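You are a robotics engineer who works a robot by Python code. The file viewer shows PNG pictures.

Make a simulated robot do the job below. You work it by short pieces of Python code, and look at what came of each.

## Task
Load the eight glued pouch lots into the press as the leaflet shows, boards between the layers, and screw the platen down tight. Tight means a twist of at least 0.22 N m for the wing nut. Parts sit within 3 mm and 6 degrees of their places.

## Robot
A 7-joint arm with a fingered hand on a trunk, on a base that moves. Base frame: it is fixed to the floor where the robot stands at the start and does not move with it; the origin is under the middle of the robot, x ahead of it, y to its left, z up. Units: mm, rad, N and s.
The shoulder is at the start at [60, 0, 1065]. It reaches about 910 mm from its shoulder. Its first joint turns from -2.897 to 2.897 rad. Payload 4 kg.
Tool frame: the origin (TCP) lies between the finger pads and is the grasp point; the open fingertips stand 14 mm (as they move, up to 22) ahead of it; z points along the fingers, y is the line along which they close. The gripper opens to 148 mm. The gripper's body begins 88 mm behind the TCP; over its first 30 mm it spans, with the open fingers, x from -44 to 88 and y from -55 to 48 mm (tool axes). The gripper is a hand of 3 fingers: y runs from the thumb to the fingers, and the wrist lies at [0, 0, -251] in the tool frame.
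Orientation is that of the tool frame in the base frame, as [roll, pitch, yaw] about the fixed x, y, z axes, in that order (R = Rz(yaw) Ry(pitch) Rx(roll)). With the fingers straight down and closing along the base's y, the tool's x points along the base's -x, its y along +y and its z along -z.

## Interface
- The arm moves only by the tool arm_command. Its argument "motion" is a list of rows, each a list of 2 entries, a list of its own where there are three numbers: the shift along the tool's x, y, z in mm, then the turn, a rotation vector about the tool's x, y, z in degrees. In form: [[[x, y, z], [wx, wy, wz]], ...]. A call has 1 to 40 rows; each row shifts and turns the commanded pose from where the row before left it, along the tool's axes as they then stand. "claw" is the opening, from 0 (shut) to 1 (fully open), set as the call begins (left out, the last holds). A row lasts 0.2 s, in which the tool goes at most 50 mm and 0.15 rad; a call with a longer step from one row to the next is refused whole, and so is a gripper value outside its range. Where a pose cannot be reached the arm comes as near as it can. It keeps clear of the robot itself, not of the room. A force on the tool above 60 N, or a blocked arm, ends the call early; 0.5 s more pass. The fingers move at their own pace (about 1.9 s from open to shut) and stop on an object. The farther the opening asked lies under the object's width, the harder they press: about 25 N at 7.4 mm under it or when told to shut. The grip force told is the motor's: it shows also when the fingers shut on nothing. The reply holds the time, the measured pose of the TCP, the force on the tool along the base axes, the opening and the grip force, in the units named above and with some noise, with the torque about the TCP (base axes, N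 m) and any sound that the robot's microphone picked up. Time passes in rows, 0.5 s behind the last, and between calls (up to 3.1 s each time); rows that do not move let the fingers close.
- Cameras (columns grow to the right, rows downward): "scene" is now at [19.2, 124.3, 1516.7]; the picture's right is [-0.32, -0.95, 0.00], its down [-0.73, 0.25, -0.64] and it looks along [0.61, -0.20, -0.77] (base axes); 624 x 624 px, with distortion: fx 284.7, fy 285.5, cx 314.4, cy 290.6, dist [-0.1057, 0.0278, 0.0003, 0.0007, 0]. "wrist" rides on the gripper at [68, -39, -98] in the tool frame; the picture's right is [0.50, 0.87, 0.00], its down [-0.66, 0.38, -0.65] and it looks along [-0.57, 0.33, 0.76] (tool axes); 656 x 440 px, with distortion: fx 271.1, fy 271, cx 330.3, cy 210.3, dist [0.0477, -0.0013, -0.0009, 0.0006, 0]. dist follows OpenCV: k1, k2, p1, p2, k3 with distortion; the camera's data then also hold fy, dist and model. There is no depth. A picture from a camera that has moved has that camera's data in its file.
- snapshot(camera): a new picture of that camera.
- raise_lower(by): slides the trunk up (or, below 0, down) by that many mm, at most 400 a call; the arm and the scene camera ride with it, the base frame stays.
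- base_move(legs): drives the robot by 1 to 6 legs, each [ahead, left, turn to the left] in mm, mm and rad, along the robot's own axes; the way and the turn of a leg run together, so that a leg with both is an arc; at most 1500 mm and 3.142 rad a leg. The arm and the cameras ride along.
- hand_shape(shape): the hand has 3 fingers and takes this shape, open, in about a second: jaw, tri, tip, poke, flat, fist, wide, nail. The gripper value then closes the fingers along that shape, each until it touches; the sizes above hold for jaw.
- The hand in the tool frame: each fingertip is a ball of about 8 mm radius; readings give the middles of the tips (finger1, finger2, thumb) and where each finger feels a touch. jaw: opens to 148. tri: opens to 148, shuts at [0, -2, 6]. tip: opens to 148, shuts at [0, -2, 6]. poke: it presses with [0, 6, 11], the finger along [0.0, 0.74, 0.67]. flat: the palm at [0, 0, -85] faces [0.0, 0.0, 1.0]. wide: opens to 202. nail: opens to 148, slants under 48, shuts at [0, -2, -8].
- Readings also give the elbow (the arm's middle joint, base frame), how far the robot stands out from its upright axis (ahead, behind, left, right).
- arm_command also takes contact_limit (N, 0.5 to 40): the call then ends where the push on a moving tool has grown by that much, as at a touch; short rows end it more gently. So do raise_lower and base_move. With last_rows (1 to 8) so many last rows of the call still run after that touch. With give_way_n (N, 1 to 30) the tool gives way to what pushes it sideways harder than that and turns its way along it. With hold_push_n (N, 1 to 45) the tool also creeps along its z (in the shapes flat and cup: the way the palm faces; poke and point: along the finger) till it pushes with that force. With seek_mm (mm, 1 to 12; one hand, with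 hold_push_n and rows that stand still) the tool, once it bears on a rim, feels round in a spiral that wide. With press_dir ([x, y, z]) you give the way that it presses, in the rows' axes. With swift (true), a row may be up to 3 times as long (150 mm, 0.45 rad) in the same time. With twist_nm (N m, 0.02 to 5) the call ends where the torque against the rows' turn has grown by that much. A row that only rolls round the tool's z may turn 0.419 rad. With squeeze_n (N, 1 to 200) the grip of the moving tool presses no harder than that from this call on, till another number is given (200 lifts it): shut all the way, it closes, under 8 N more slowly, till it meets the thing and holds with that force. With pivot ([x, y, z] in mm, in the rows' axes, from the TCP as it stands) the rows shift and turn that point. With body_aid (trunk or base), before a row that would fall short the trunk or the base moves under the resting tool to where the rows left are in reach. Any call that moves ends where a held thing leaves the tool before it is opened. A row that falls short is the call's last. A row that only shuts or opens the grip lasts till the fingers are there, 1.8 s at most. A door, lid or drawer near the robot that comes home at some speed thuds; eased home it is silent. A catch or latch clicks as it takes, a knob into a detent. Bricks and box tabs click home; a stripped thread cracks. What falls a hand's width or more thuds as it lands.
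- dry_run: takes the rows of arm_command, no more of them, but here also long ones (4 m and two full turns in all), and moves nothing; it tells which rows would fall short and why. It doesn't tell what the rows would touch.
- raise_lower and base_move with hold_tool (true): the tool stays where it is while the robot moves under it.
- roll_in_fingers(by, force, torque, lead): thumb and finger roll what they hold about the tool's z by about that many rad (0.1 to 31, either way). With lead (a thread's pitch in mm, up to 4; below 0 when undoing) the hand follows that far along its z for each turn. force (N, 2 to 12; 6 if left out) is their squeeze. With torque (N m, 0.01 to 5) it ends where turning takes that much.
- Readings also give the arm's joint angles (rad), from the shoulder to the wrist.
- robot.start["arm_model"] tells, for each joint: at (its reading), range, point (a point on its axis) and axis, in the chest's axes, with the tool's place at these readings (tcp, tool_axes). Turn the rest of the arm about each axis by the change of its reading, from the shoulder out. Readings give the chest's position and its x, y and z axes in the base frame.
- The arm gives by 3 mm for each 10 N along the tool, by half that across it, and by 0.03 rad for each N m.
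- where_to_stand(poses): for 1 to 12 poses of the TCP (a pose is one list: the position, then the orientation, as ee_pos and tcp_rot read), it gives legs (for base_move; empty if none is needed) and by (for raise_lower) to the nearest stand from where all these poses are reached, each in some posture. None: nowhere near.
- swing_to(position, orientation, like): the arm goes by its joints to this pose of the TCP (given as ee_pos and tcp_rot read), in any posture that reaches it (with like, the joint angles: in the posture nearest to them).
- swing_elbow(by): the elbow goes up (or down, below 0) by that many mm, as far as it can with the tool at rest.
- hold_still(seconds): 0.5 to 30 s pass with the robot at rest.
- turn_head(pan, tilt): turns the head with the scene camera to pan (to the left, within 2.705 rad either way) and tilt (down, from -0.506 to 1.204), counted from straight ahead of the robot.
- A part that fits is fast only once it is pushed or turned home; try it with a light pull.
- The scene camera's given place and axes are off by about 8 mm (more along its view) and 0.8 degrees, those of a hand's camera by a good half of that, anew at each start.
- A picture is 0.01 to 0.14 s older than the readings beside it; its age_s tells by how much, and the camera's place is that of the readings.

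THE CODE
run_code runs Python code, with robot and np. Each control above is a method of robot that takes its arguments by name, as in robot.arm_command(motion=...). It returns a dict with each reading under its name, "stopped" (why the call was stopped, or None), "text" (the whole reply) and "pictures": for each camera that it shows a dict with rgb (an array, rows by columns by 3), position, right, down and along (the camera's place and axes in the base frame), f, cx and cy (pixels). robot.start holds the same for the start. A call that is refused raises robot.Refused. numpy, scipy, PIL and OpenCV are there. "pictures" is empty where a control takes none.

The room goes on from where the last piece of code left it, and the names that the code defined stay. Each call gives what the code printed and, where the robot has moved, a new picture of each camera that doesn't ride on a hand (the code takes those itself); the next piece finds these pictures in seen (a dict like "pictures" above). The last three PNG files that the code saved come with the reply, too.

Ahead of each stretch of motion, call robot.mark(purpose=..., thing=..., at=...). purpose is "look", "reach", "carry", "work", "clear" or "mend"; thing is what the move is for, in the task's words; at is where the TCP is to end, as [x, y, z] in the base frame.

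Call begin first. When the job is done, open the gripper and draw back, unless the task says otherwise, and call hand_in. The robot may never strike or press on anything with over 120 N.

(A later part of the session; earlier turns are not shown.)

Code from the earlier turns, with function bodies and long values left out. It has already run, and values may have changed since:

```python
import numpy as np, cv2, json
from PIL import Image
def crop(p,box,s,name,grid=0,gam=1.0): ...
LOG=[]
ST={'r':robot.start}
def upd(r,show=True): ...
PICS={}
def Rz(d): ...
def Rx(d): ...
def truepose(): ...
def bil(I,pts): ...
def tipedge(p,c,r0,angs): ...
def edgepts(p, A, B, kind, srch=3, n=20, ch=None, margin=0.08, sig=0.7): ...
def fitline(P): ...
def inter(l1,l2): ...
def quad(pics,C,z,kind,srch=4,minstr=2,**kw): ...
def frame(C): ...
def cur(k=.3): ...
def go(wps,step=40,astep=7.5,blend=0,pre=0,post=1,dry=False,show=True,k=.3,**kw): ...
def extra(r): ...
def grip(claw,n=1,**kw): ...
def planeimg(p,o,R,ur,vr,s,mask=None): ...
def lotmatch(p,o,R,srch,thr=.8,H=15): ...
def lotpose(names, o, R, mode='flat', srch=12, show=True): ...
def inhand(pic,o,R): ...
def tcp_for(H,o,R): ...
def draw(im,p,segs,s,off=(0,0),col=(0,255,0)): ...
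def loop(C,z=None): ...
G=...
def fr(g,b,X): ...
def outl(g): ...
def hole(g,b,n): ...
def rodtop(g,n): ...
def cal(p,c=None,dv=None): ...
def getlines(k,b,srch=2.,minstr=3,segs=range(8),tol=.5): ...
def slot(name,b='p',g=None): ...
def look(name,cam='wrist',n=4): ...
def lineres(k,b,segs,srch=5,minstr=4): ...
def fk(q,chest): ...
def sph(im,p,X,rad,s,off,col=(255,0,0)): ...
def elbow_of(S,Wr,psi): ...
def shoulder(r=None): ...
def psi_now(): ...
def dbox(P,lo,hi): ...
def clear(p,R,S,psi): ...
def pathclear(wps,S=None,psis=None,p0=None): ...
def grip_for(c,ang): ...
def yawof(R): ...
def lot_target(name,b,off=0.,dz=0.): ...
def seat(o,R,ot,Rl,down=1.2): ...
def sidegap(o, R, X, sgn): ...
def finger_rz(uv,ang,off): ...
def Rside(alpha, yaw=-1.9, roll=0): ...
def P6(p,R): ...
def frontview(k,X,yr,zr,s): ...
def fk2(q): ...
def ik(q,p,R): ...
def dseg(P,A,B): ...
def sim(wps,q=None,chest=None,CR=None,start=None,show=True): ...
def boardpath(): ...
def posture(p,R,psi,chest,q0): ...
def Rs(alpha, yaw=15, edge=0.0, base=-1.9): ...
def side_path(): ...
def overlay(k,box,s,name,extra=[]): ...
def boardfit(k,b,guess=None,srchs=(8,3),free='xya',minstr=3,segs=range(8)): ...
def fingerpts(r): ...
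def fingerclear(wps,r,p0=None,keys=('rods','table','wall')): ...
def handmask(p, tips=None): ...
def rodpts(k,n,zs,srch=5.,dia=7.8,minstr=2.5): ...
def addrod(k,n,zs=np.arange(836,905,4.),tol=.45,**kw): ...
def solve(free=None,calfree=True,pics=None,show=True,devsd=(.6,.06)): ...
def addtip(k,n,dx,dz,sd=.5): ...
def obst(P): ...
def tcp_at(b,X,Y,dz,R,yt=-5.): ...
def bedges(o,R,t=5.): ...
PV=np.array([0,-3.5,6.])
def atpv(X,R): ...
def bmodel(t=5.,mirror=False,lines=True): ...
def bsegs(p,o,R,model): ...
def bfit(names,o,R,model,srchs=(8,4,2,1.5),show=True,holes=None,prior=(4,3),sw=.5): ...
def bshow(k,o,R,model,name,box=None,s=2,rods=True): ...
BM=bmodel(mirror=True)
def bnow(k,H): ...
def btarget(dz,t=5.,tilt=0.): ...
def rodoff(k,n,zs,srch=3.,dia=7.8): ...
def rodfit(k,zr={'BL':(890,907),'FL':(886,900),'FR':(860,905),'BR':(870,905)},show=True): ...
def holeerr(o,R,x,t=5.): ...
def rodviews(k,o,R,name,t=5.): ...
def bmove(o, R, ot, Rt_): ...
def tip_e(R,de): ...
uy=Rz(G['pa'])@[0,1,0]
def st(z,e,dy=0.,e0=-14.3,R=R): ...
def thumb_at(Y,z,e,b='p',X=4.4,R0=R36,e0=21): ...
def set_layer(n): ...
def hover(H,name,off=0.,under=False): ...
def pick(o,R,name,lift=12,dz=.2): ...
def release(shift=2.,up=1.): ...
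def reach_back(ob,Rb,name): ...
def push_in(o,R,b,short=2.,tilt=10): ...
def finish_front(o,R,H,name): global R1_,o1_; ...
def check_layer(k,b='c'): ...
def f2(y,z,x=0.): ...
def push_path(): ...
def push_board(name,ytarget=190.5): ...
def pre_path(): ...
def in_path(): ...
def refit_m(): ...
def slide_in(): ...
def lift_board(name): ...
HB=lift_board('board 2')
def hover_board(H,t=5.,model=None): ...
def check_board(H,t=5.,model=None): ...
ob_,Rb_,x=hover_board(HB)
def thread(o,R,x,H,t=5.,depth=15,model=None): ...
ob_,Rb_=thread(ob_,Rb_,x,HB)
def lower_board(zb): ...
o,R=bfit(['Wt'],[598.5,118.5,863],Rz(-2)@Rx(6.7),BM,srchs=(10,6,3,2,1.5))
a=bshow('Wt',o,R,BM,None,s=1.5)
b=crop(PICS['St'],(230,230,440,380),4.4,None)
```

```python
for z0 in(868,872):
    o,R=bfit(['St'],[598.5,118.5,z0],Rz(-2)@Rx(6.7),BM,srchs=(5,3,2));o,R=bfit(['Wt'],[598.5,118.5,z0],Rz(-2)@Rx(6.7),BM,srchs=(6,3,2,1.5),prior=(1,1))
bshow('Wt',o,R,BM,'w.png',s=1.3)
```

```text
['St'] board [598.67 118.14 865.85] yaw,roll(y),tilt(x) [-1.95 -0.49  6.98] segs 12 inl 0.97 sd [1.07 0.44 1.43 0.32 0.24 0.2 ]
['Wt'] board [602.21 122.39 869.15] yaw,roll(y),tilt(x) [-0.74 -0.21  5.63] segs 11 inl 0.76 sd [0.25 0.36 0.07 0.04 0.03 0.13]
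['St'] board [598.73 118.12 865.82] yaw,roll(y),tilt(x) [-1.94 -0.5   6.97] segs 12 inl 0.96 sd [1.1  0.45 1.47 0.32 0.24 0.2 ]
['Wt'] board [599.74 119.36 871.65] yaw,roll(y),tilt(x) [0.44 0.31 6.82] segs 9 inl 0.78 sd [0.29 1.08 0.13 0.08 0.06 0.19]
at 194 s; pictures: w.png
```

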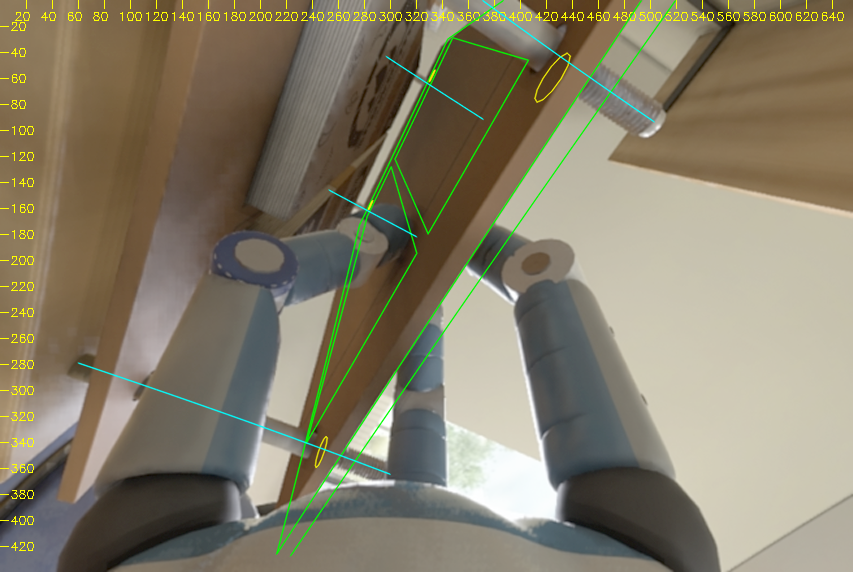

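```python
robot.mark(purpose='mend',thing='board 2: ease the wedge',at=[606,235,871])
p,R=cur(1);X0=p+R@PV;e0=-np.degrees(np.arcsin(R[2,2]/np.hypot(R[2,2],R[:,2]@uy)));print(X0,e0);zb=822.4;Rk=R
def st(z,e,dy=0): return atpv(np.r_[X0[:2],zb+z]+uy*dy,tip_e(Rk,e-e0))
r=go([st(X0[2]-zb,4),st(52.5,2)],step=2,astep=2.5,k=1,post=3,contact_limit=14);print(r['fingertips'])
look('St','scene',6);bfit(['St'],[598.5,118.5,861],Rz(-2)@Rx(6.5),BM,srchs=(5,3,2))
p,R=truepose();print(p+R@PV)
```

```text
[607.6  231.5  877.81] 8.749813613105305
pos [606.7 236.9 881.6] rpy [1.601, 0.007, 0.229] F [1.3, -1.0, 11.1] T [-0.01, -0.06, 0.01] w 4.3 g 25.2 stop None
  true [606.77 237.63 879.66] err [0.48 0.4  1.06] [-0.26 -0.08 -0.04] rows 7
  > mean force: [1.88, -0.32, 10.62]
  > touch: [-, -, [-0.4, -4.8, 4.8]]
  > joints allow a turn about the tool's z of: [1.92, -5.76]
[[5.8, 6.4, 5.3], [-5.5, 5.0, 5.3], [-0.3, -9.0, 4.2]]
['St'] board [598.65 118.32 865.72] yaw,roll(y),tilt(x) [-1.92 -0.45  6.93] segs 12 inl 0.99 sd [1.06 0.45 1.44 0.31 0.24 0.19]
[608.08 231.88 875.99]
at 196 s; pictures: scene
```

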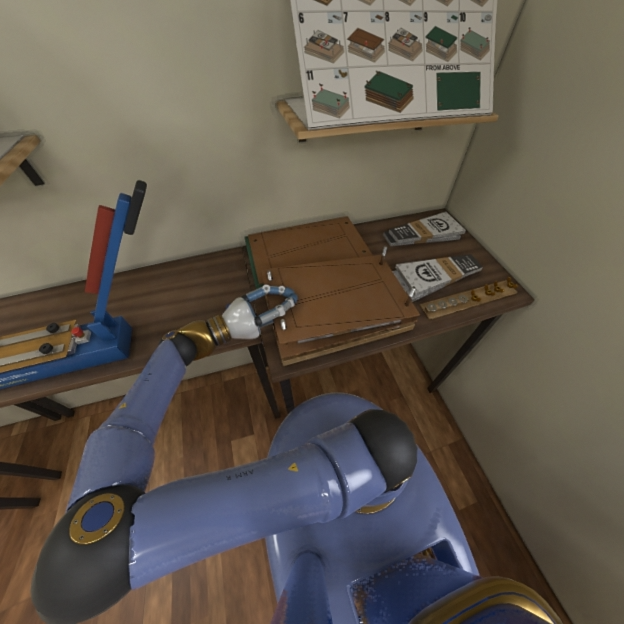

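```python
import inspect
print(PV,uy,HB)
print(ST['r']['text'])
look('W0',n=6);look('S0','scene',6)
Image.fromarray(crop(PICS['W0'],(0,0,656,440),1.6,None,20,gam=.7)).save('w.png')
Image.fromarray(crop(PICS['S0'],(200,180,460,400),4,None,20,gam=.8)).save('s.png')
```

```text
[ 0.  -3.5  6. ] [0.03 1.   0.  ] (array([-34.2 , -29.65, 111.1 ]), array([[ 0.96,  0.25, -0.08],
       [ 0.02,  0.25,  0.97],
       [ 0.26, -0.93,  0.24]]))
clock: 195.9
ee_pos: [606.7, 236.9, 881.6]
tcp_rot: [1.601, 0.007, 0.229]
wrist_force: [1.3, -1.0, 11.1]
mean force: [1.88, -0.32, 10.62]
wrist_torque: [-0.01, -0.06, 0.01]
width: 4.3
gripper_force: 25.2
shape: jaw
fingertips: [[5.8, 6.4, 5.3], [-5.5, 5.0, 5.3], [-0.3, -9.0, 4.2]]
touch: [-, -, [-0.4, -4.8, 4.8]]
joint angles: [-1.707, 1.197, -1.223, 2.047, -0.394, 1.143, 2.065]
elbow: [257.8, 516.4, 1027.5]
joints allow a turn about the tool's z of: [1.92, -5.76]
trunk travel left (down, up): [-351.0, 239.0]
robot x, y, heading: [203.4, 193.7, -0.008]
stands out: [465.0, 326.0, 389.0, 320.0]
chest position: [202.8, 196.5, 914.9]
chest axes: [[0.9999, -0.0122, 0.0004], [0.0122, 0.9999, -0.0001], [-0.0004, 0.0001, 1.0]]
head pan, tilt: [-0.325, 0.876]
at 196 s; pictures: w.png, s.png
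```

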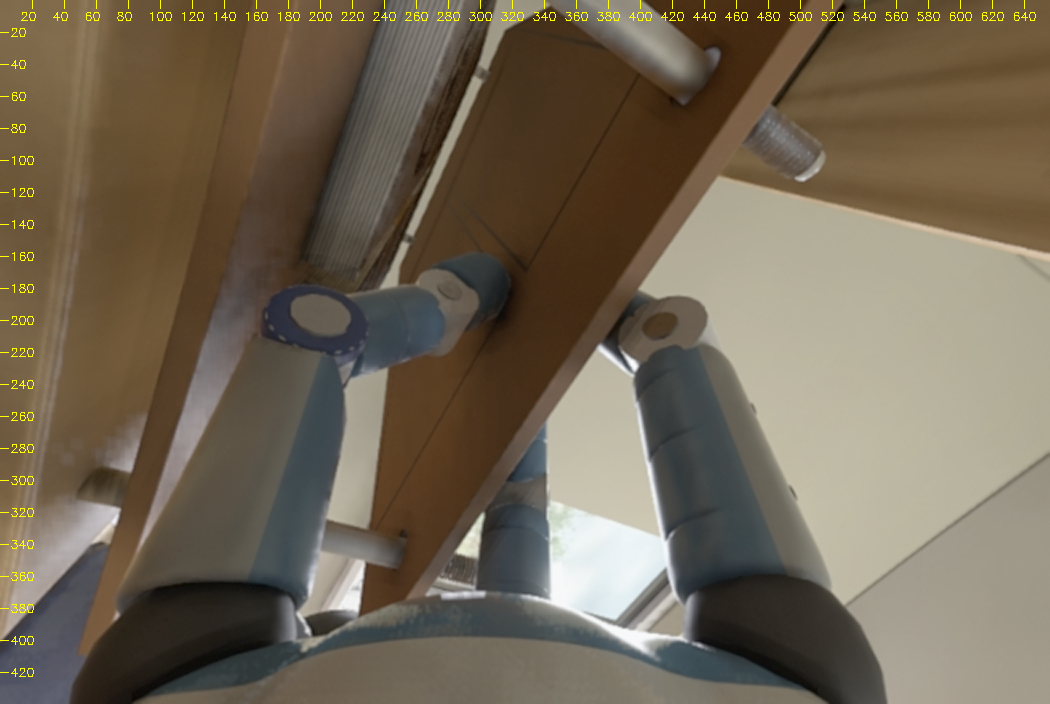

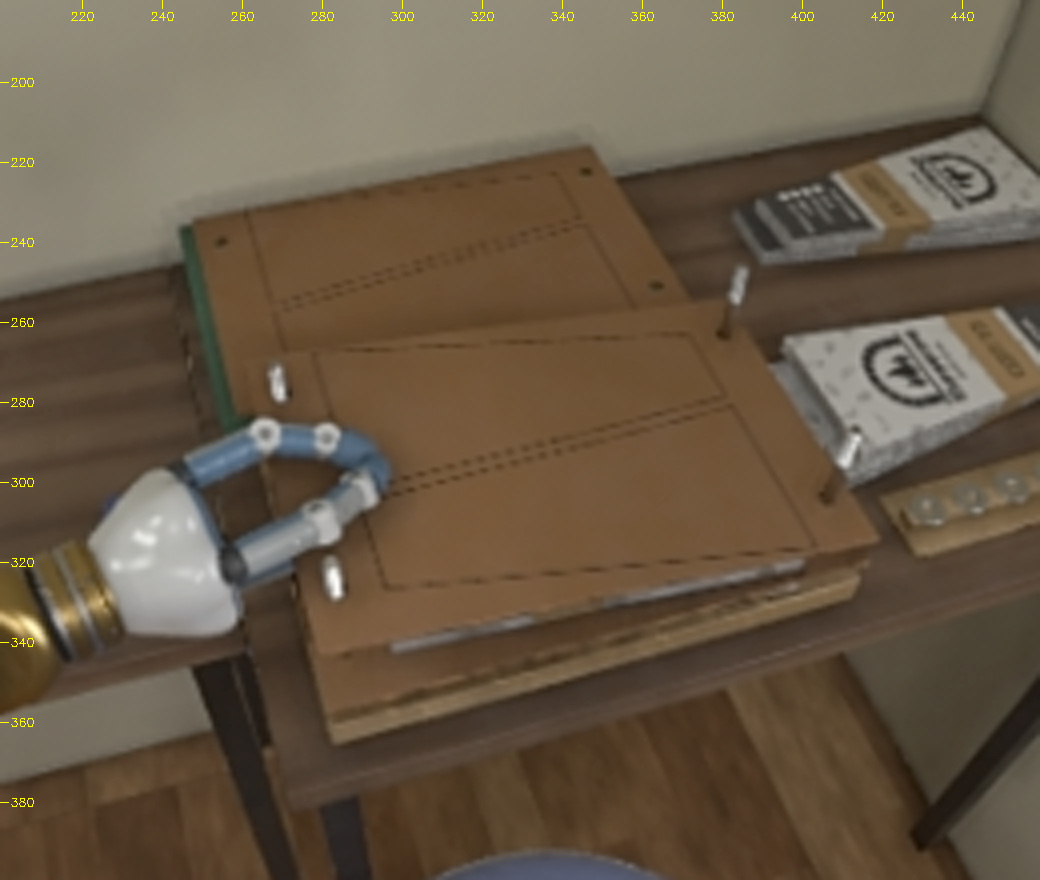

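```python
robot.mark(purpose='mend',thing='board 2: free it on the rods by pressing its high end down',at=[606,237,875])
p,R=cur(0);X0=p+R@PV
def eof(R): return -np.degrees(np.arcsin(R[2,2]/np.hypot(R[2,2],R[:,2]@uy)))
print(X0,eof(R))
r=go([atpv(X0+uy*.8+[0,0,-3.5],tip_e(R,2))],step=1.2,k=0,post=3,contact_limit=16)
print(r['fingertips'],r.get('mean force'))
look('St','scene',4);o,R=bfit(['St'],[598.5,118.5,866],Rz(-2)@Rx(6.9),BM)
p,R=truepose();print(p+R@PV,eof(R))
```

```text
[607.6 231.5 874.9] 2.0
pos [606.1 237.2 879.3] rpy [1.632, -0.003, 0.223] F [1.0, -2.2, 15.8] T [-0.08, -0.02, 0.03] w 3.7 g 25.0 stop None
  true [606.54 237.78 878.86] err [ 0.24 -0.11  3.57] [-0.4  -0.09 -0.28] rows 6
  > mean force: [0.64, -2.24, 16.36]
  > touch: [-, -, [-0.3, -2.9, 4.9]]
  > joints allow a turn about the tool's z of: [1.92, -5.76]
[[3.9, 6.0, 5.6], [-4.7, 5.5, 5.4], [-0.4, -8.7, 4.1]] [0.64, -2.24, 16.36]
['St'] board [598.97 118.05 865.36] yaw,roll(y),tilt(x) [-1.97 -0.36  6.92] segs 12 inl 0.98 sd [1.05 0.45 1.41 0.31 0.25 0.2 ]
[607.84 232.15 875.01] 3.5704231376673734
at 197 s; pictures: scene
```

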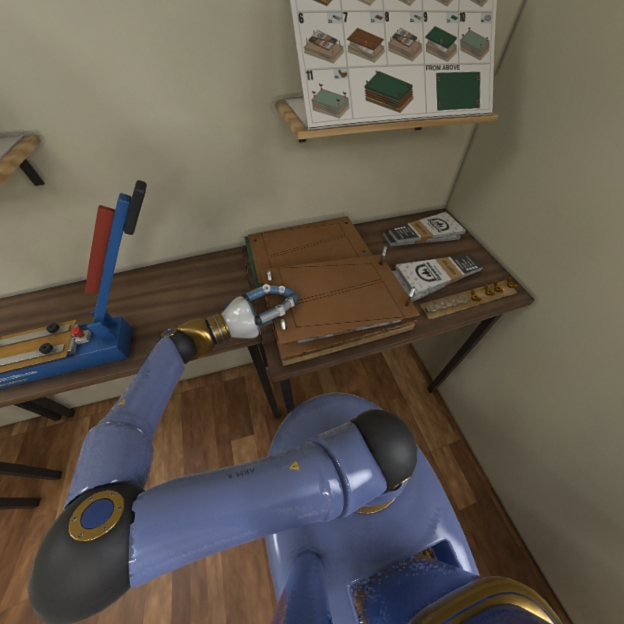

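```python
look('W1',n=8)
a=crop(PICS['W0'],(360,0,540,130),4,None,20,gam=.6);b=crop(PICS['W1'],(360,0,540,130),4,None,20,gam=.6)
c=crop(PICS['W0'],(190,290,370,420),4,None,20,gam=.6);d=crop(PICS['W1'],(190,290,370,420),4,None,20,gam=.6)
Image.fromarray(np.vstack([np.hstack([a,b]),np.hstack([c,d])])).save('a.png')
for k in('W0','W1'):
    o,R=bfit([k],[598.5,118.5,866],Rz(-2)@Rx(6.9),BM)
a=crop(PICS['W0'],(130,0,420,260),2.5,None,20,gam=.6);b=crop(PICS['W1'],(130,0,420,260),2.5,None,20,gam=.6)
Image.fromarray(np.hstack([a,b])).save('b.png')
```

```text
['W0'] board [599.51 120.38 868.91] yaw,roll(y),tilt(x) [0.02 0.13 5.29] segs 10 inl 0.83 sd [0.1  0.26 0.07 0.04 0.04 0.08]
['W1'] board [599.89 122.87 869.95] yaw,roll(y),tilt(x) [0.26 0.14 5.18] segs 11 inl 0.75 sd [0.11 0.26 0.06 0.03 0.04 0.08]
at 197 s; pictures: a.png, b.png
```

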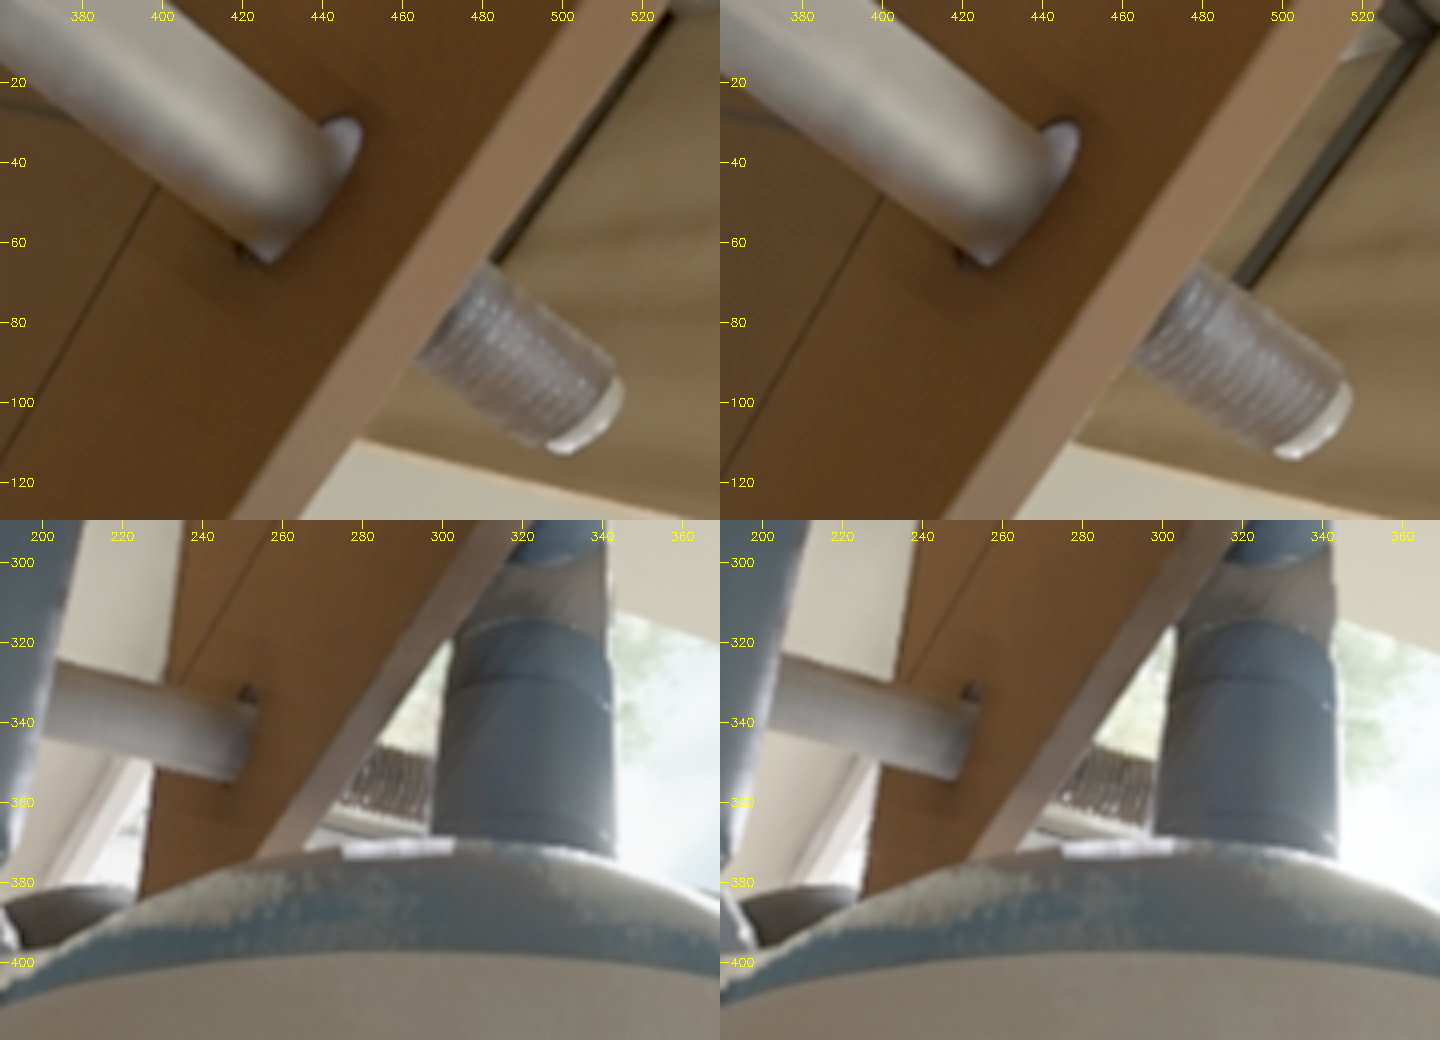

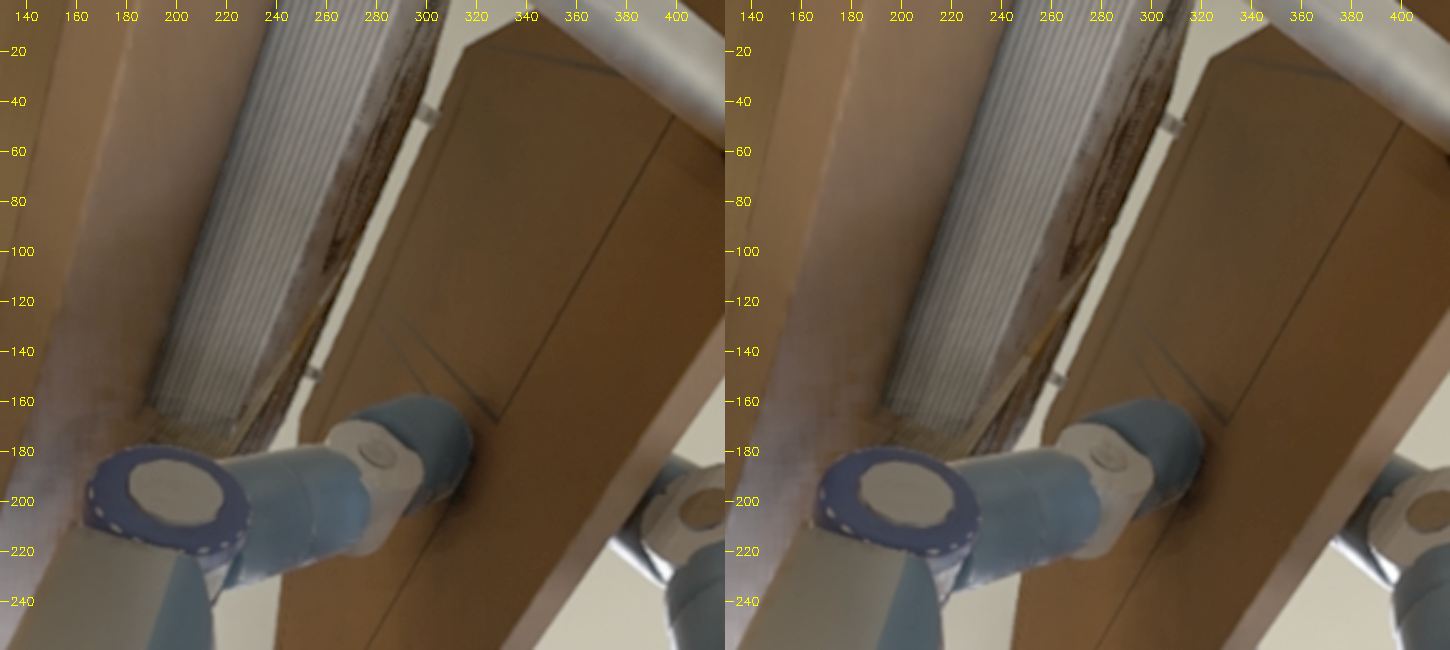

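```python
def rodview(k,n,zr=(-5,50),s=14,w=12):
    q=cal(PICS[k]);X=rodtop(G,n);d=X-q['position'];s_=np.cross(d,[0,0,1.]);s_/=np.linalg.norm(s_)
    im=planeimg(q,X,np.array([s_,[0,0,-1.],np.cross(s_,[0,0,-1.])]).T,(-w,w),zr,s);im=np.ascontiguousarray((255*(im/255.)**.6).astype(np.uint8))
    for z in range(0,zr[1],5):
        y=int((z-zr[0])*s);cv2.line(im,(0,y),(12,y),(255,255,0));cv2.putText(im,str(z),(14,y+4),0,.45,(255,255,0))
    cv2.putText(im,k+' '+n,(100,14),0,.5,(255,0,0));print(k,n,'cam rel',(q['position']-X).round(1))
    return im
print([k for k in PICS])
Image.fromarray(np.hstack([rodview('W1','BL'),rodview('W1','FL'),rodview('Wq','BL'),rodview('Wh','BL')])).save('a.png')
```

```text
['S0', 'W0', 'S1', 'W1', 'W2', 'S2', 'W3', 'W4', 'W5', 'W6', 'S6', 'W7', 'W8', 'W9', 'W10', 'S10', 'W11', 'S11', 'W12', 'W13', 'W14', 'W15', 'W16', 'W17', 'W18', 'W19', 'S19', 'S20', 'W20', 'W21', 'S21', 'W22', 'S22', 'W23', 'S23', 'W24', 'W25', 'S25', 'W26', 'S26', 'W27', 'S27', 'W28', 'S28', 'W29', 'W30', 'S30', 'W31', 'S31', 'W32', 'S32', 'W33', 'S33', 'W34', 'S34', 'W35', 'W36', 'S36', 'W37', 'W38', 'W39', 'S39', 'W40', 'Wl', 'Wh', 'W41', 'W42', 'Wb', 'Wr', 'Wp', 'W43', 'S43', 'Wq', 'Wq2', 'Sq2', 'Sq', 'Sl', 'Wt', 'St']
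W1 BL cam rel [-20.5  93.3 -60.4]
W1 FL cam rel [119.   88.5 -60.4]
Wq BL cam rel [208.  167.2 -72.5]
Wh BL cam rel [-20.1  79.1 -53.3]
at 197 s; pictures: a.png
```

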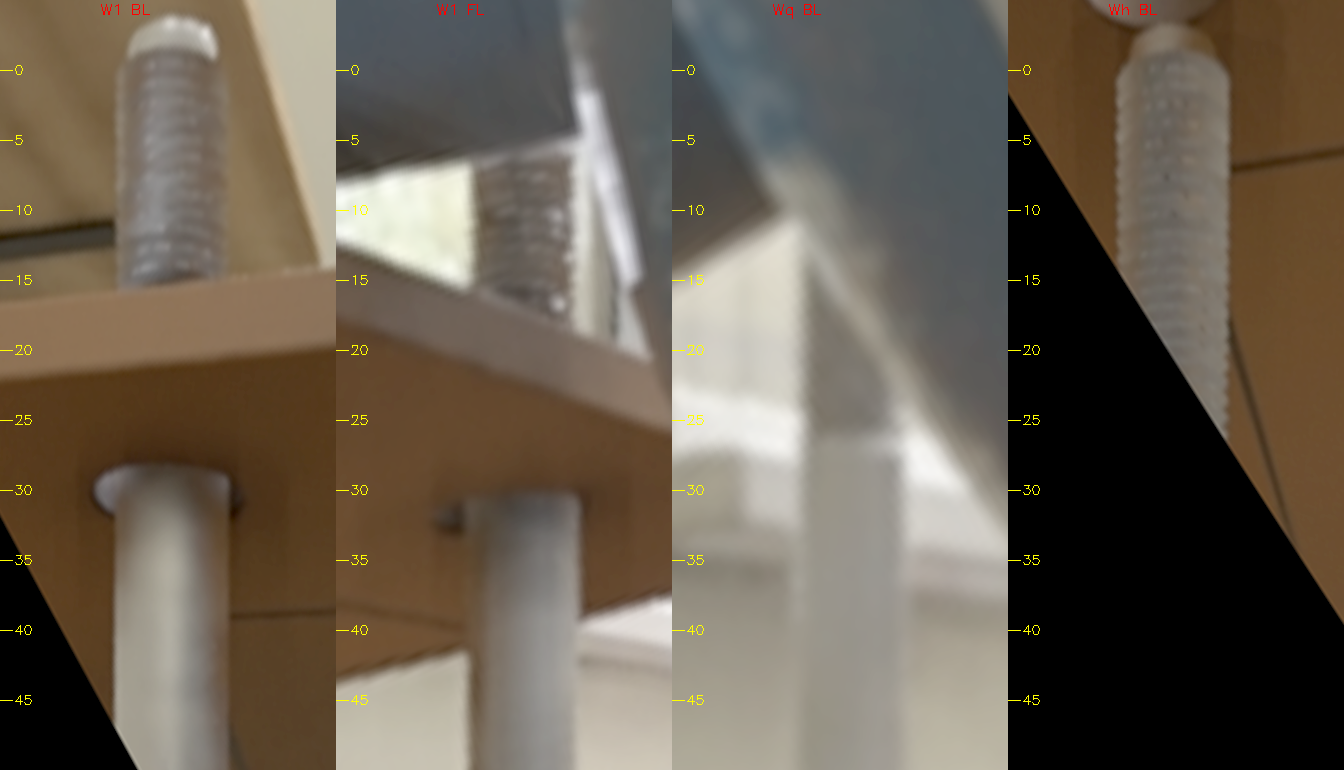

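```python
Image.fromarray(np.hstack([rodview(k,'BL',zr=(-6,45)) for k in ('W31','W35','W36','W37')])).save('a.png')
Image.fromarray(np.hstack([rodview(k,n,zr=(-6,45)) for k,n in (('W36','FL'),('W38','BL'),('Wt','BL'),('W0','BL'))])).save('b.png')
for l in LOG[-9:]: print(l['clock'] if 'clock' in l else '',l['ee_pos'],l['tcp_rot'],l['wrist_force'],l['wrist_torque'],l['stopped'])
```

```text
W31 BL cam rel [202.8 161.3 -71.7]
W35 BL cam rel [-20.2  85.6 -84.5]
W36 BL cam rel [-21.1  91.2 -51.8]
W37 BL cam rel [-20.8  99.1 -26.2]
W36 FL cam rel [118.5  86.5 -51.8]
W38 BL cam rel [-21.3 141.3 -16.4]
Wt BL cam rel [-21.5  93.8 -47.2]
W0 BL cam rel [-21.8  90.7 -64.2]
178.2 [707.6, 326.3, 831.4] [1.97, 0.003, 0.562] [0.1, -0.4, 0.5] [0.01, -0.03, 0.03] None
180.3 [836.9, 308.0, 831.8] [1.957, -0.002, 0.224] [0.9, 0.1, -0.2] [0.02, 0.0, -0.02] None
182.2 [837.6, 307.5, 832.8] [1.949, -0.003, 0.225] [0.6, -0.9, 1.4] [-0.32, -0.09, -0.01] None
186.2 [818.2, 301.9, 938.2] [1.326, 0.065, 0.218] [0.1, 0.1, -2.8] [0.35, -0.03, -0.01] None
189.5 [607.6, 238.3, 921.3] [1.33, 0.085, 0.216] [0.0, 0.1, -2.7] [0.34, -0.01, 0.01] None
191.7 [606.9, 237.6, 899.4] [1.33, 0.085, 0.216] [0.3, 0.5, -2.9] [0.33, -0.07, -0.04] None
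194.4 [606.4, 236.5, 881.0] [1.718, -0.025, 0.226] [1.3, 0.4, 2.0] [-0.04, -0.04, 0.01] stopped in row 11: the force on the tool changed by as much as was asked; the commanded pose now lies on the row's line, as far along as the tool got
195.9 [606.7, 236.9, 881.6] [1.601, 0.007, 0.229] [1.3, -1.0, 11.1] [-0.01, -0.06, 0.01] None
197.3 [606.1, 237.2, 879.3] [1.632, -0.003, 0.223] [1.0, -2.2, 15.8] [-0.08, -0.02, 0.03] None
at 197 s; pictures: a.png, b.png
```

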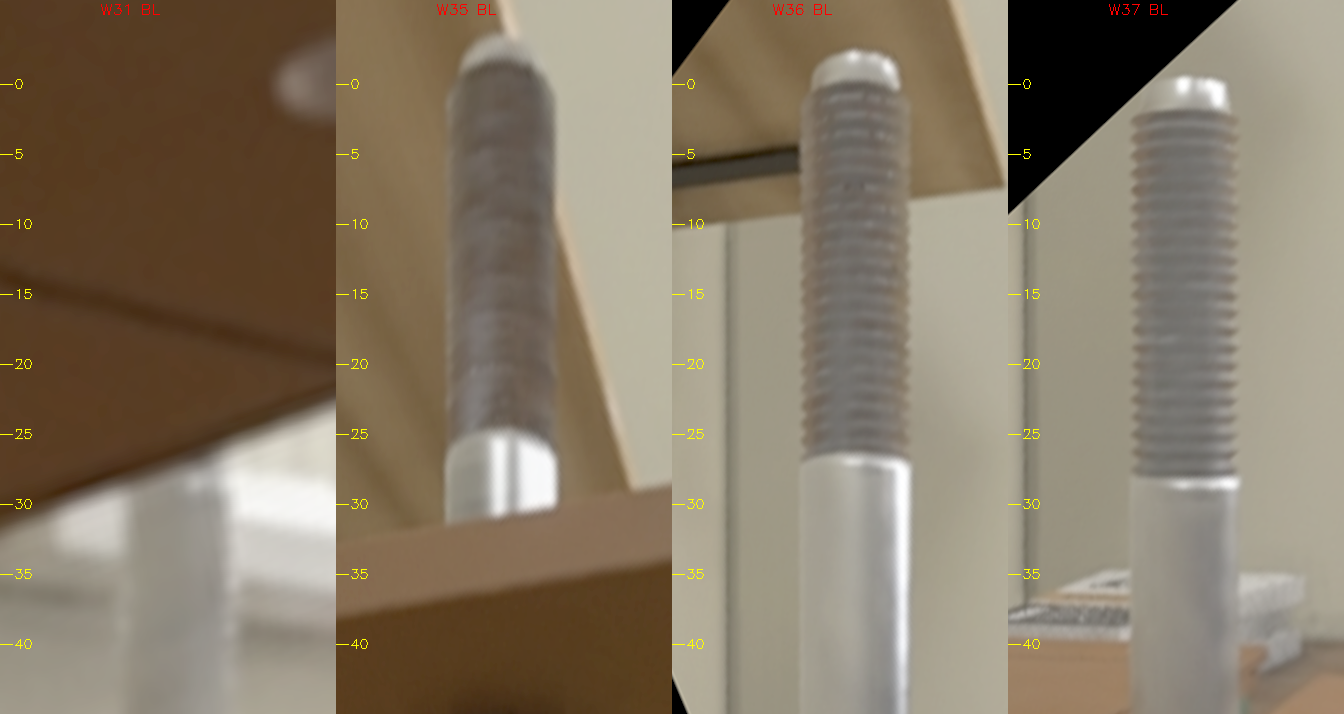

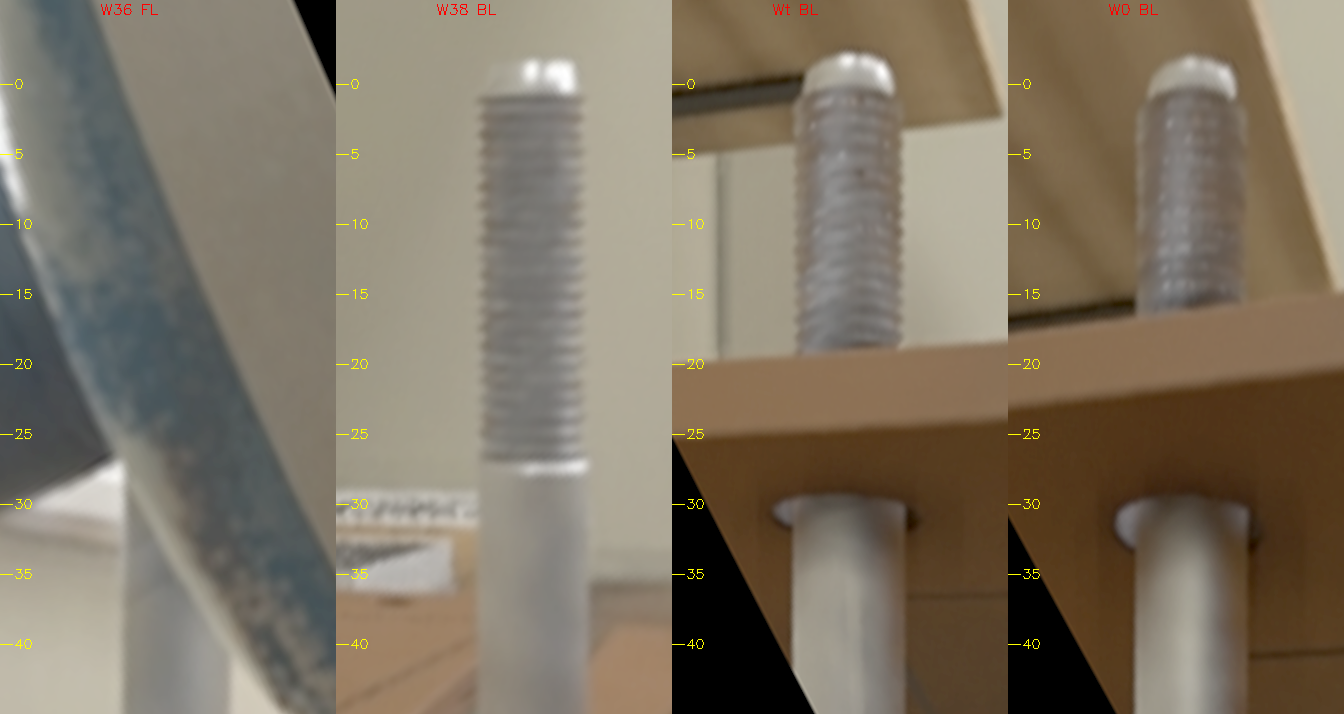

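```python
p,R=cur(0);X0=p+R@PV;print(X0,eof(R))
r=go([atpv(X0+uy*.6+[0,0,-3.6],tip_e(R,4.5))],step=1.2,k=0,post=3,contact_limit=18)
print(r['fingertips'],r.get('mean force'))
look('St','scene',4);o,R=bfit(['St'],[598.5,118.5,866],Rz(-2)@Rx(6.9),BM)
p,R=truepose();print(p+R@PV,eof(R))
look('W2',n=6)
a=crop(PICS['W2'],(0,0,656,440),1.6,None,20,gam=.7);b=rodview('W2','BL',zr=(-5,46));h=min(len(a),len(b))
Image.fromarray(np.hstack([a[:h],b[:h]])).save('w.png')
```

```text
[607.62 232.3  871.4 ] 4.0
pos [605.6 237.  876.4] rpy [1.695, -0.026, 0.226] F [0.5, -0.8, 22.1] T [-0.22, -0.03, 0.03] w 3.7 g 24.9 stop None
  true [605.9  238.72 877.55] err [-0.42  0.54  5.43] [-0.96 -0.3  -0.07] rows 6
  > mean force: [1.08, -1.66, 21.57]
  > touch: [-, -, [0.4, -1.1, 2.7]]
  > joints allow a turn about the tool's z of: [1.92, -5.76]
[[4.8, 9.4, 6.0], [-4.1, 8.0, 6.4], [-0.4, -6.4, 3.4]] [1.08, -1.66, 21.57]
['St'] board [598.39 118.36 866.16] yaw,roll(y),tilt(x) [-1.91 -0.33  7.04] segs 12 inl 0.98 sd [1.07 0.45 1.42 0.31 0.25 0.2 ]
[607.24 233.37 873.33] 7.460864555192553
W2 BL cam rel [-21.5  95.4 -53.9]
at 199 s; pictures: scene, w.png
```

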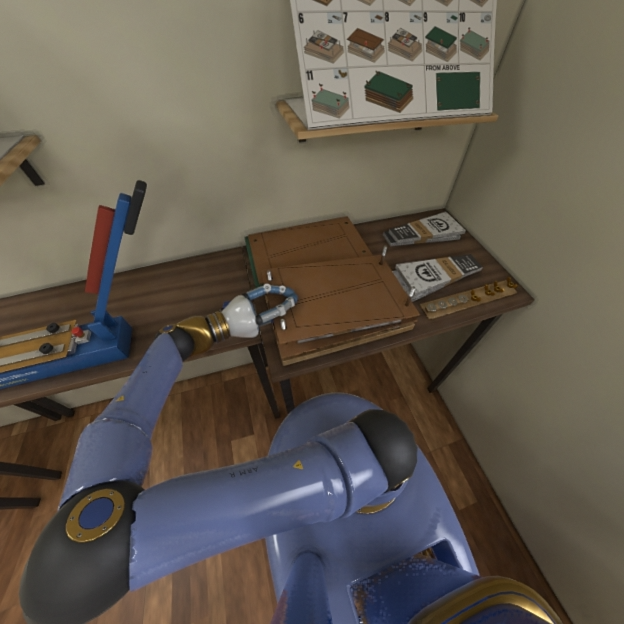

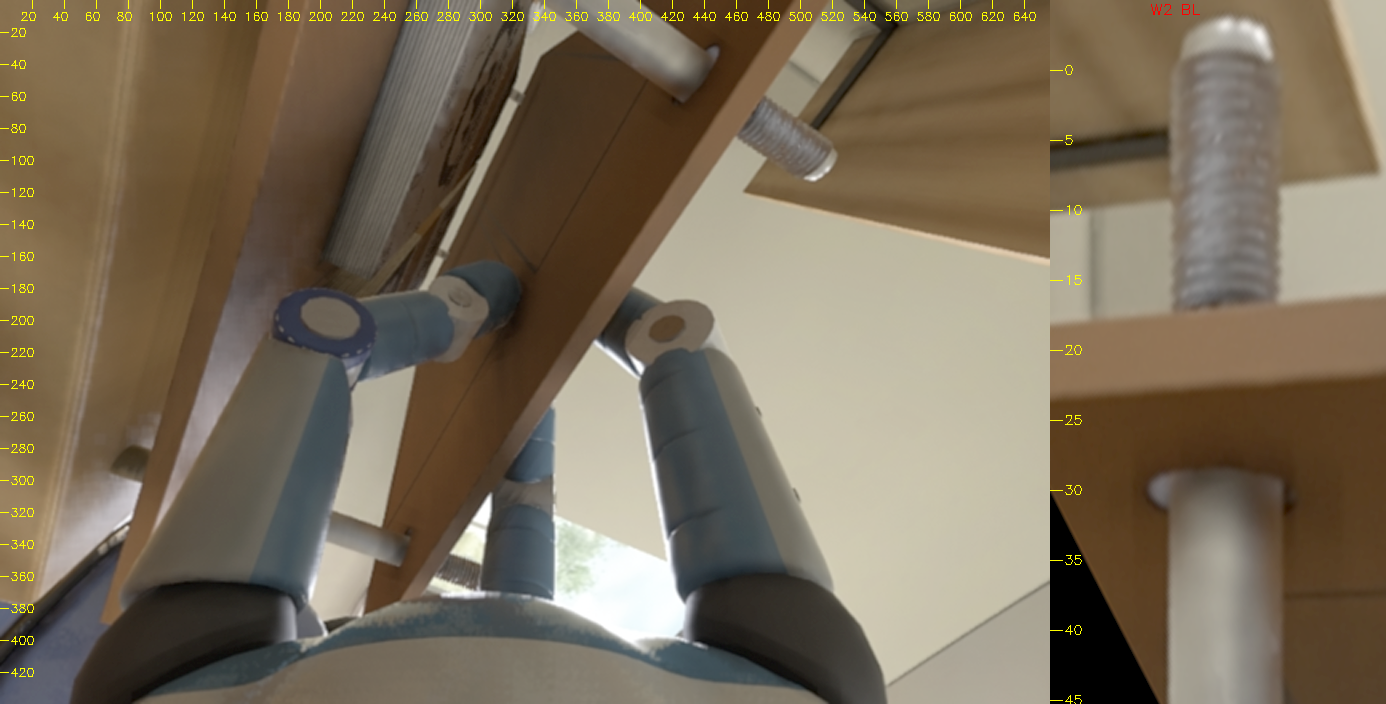

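```python
robot.mark(purpose='mend',thing='board 2: ease off and lift its far end to level it',at=[606,237,880])
p,R=cur(0);X0=p+R@PV;print(X0,eof(R))
X1=np.r_[X0[:2],876.0]-uy*1.6
wps=[atpv(X1+[0,0,-.3],tip_e(R,0-eof(R))@Rz(2)),atpv(X1+[0,0,.3],tip_e(R,-9-eof(R))@Rz(4))]
sim(wps)
r=go(wps,step=3,astep=2.2,k=0,post=3)
print(r['fingertips'],r.get('mean force'))
look('St','scene',4);o,R=bfit(['St'],[598.5,118.5,867],Rz(-2)@Rx(6.5),BM)
p,R=truepose();print(p+R@PV,eof(R))
look('W2',n=6)
a=crop(PICS['W2'],(0,0,656,440),1.6,None,20,gam=.7);b=rodview('W2','BL',zr=(-5,46));h=min(len(a),len(b))
Image.fromarray(np.hstack([a[:h],b[:h]])).save('w.png')
```

```text
[607.64 232.9  867.8 ] 8.500000000000002
[606. 237. 879.] clear 36 table err 0.1 q [-1.7   1.23 -1.22  2.04 -0.39  1.14  2.09] elbow [ 256.  519. 1016.]
[606. 238. 879.] clear 20 table err 0.1 q [-1.7   1.35 -1.19  2.03 -0.42  1.17  2.14] elbow [257. 529. 976.]
pos [605.6 238.7 880.5] rpy [1.458, -0.009, 0.232] F [-1.4, 3.2, 11.1] T [1.51, 0.52, -0.07] w 3.7 g 24.3 stop None
  true [606.55 238.2  880.62] err [0.49 0.62 1.77] [ 2.18  0.86 -0.17] rows 11
  > mean force: [-1.2, 2.9, 10.35]
  > touch: [-, [-34.1, 13.0, -54.4], [0.4, -4.9, 4.9]]
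  > joints allow a turn about the tool's z of: [1.571, -5.76]
[[4.5, 5.9, 4.6], [-4.9, 5.6, 5.4], [0.2, -8.9, 4.5]] [-1.2, 2.9, 10.35]
['St'] board [598.88 118.2  865.58] yaw,roll(y),tilt(x) [-2.   -0.44  6.87] segs 12 inl 0.97 sd [1.05 0.45 1.41 0.31 0.24 0.2 ]
[608.02 232.02 877.81] -6.597795654265719
W2 BL cam rel [-19.6  87.  -76.4]
at 201 s; pictures: scene, w.png
```

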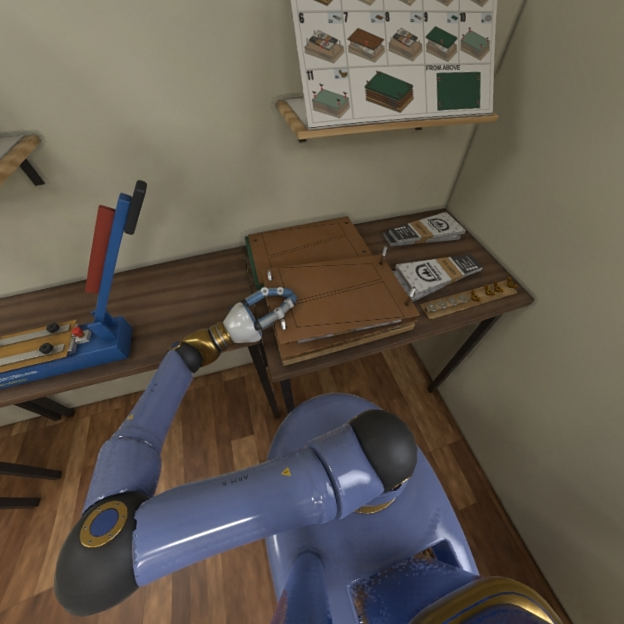

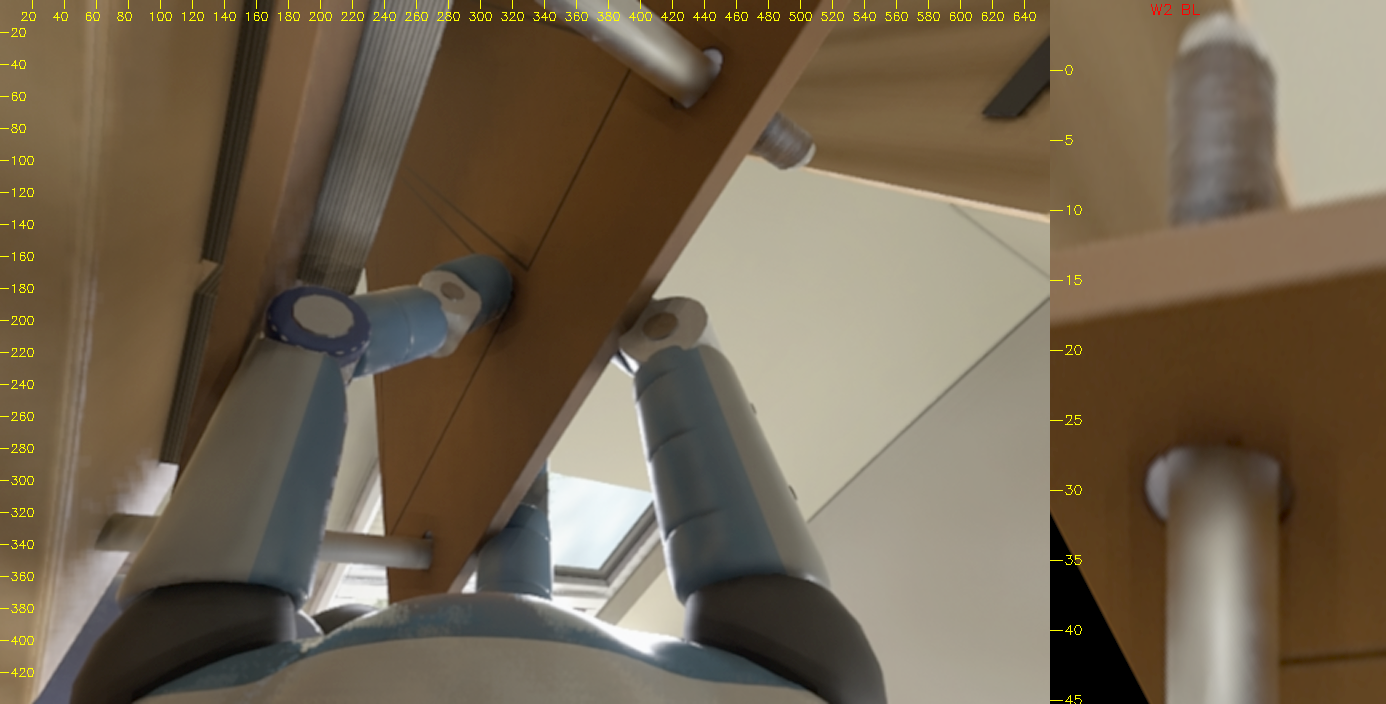

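```python
r=upd(robot.hold_still(seconds=4));print(r['text'])
look('St','scene',6);o,R=bfit(['St'],[598.5,118.5,867],Rz(-2)@Rx(6.5),BM)
p,R=truepose();print(p+R@PV,eof(R))
look('W3',n=8)
a=crop(PICS['W2'],(100,100,340,300),3,None,20,gam=.55);b=crop(PICS['W3'],(100,100,340,300),3,None,20,gam=.55)
Image.fromarray(np.hstack([a,b])).save('w.png')
F=fingerpts(8.9);P=p+F[:,:3]@R.T
for i in range(14,21): print(i,(Rz(-G['pa'])@(P[i]-fr(G,'p',[0,0,0]))+[0,0,G['pz']]).round(1),F[i,3])
```

```text
pos [605.6 238.6 880.4] rpy [1.462, -0.01, 0.233] F [-2.0, 3.7, 12.0] T [1.45, 0.5, -0.08] w 3.5 g 24.9 stop None
clock: 205.0
ee_pos: [605.6, 238.6, 880.4]
tcp_rot: [1.462, -0.01, 0.233]
wrist_force: [-2.0, 3.7, 12.0]
mean force: [-1.35, 3.76, 10.92]
wrist_torque: [1.45, 0.5, -0.08]
width: 3.5
gripper_force: 24.9
shape: jaw
fingertips: [[4.5, 5.9, 4.6], [-4.9, 5.6, 5.4], [-0.8, -9.0, 4.4]]
touch: [-, [-33.6, 13.7, -54.7], [-0.2, -4.3, 5.3]]
joint angles: [-1.703, 1.316, -1.201, 2.035, -0.414, 1.168, 2.117]
elbow: [256.5, 524.0, 988.7]
trunk travel left (down, up): [-351.0, 239.0]
robot x, y, heading: [203.4, 193.7, -0.008]
stands out: [466.0, 326.0, 397.0, 320.0]
chest position: [201.5, 196.6, 915.1]
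chest axes: [[0.9999, -0.0122, 0.0006], [0.0122, 0.9999, -0.0003], [-0.0006, 0.0003, 1.0]]
head pan, tilt: [-0.325, 0.876]
['St'] board [599.05 118.12 865.49] yaw,roll(y),tilt(x) [-2.06 -0.44  6.79] segs 12 inl 0.95 sd [1.06 0.45 1.42 0.32 0.25 0.2 ]
[608.07 231.94 877.67] -6.515183768269016
14 [  5.9 113.1 872.3] 9.0
15 [  2.9 124.5 855.1] 9.5
16 [ -0.4 136.9 845.3] 10.0
17 [ -3.7 149.2 835.5] 11.5
18 [ -8.2 166.1 836.4] 11.5
19 [-12.8 183.  837.3] 12.0
20 [-17.4 199.8 838.2] 13.0
at 205 s; pictures: scene, w.png
```

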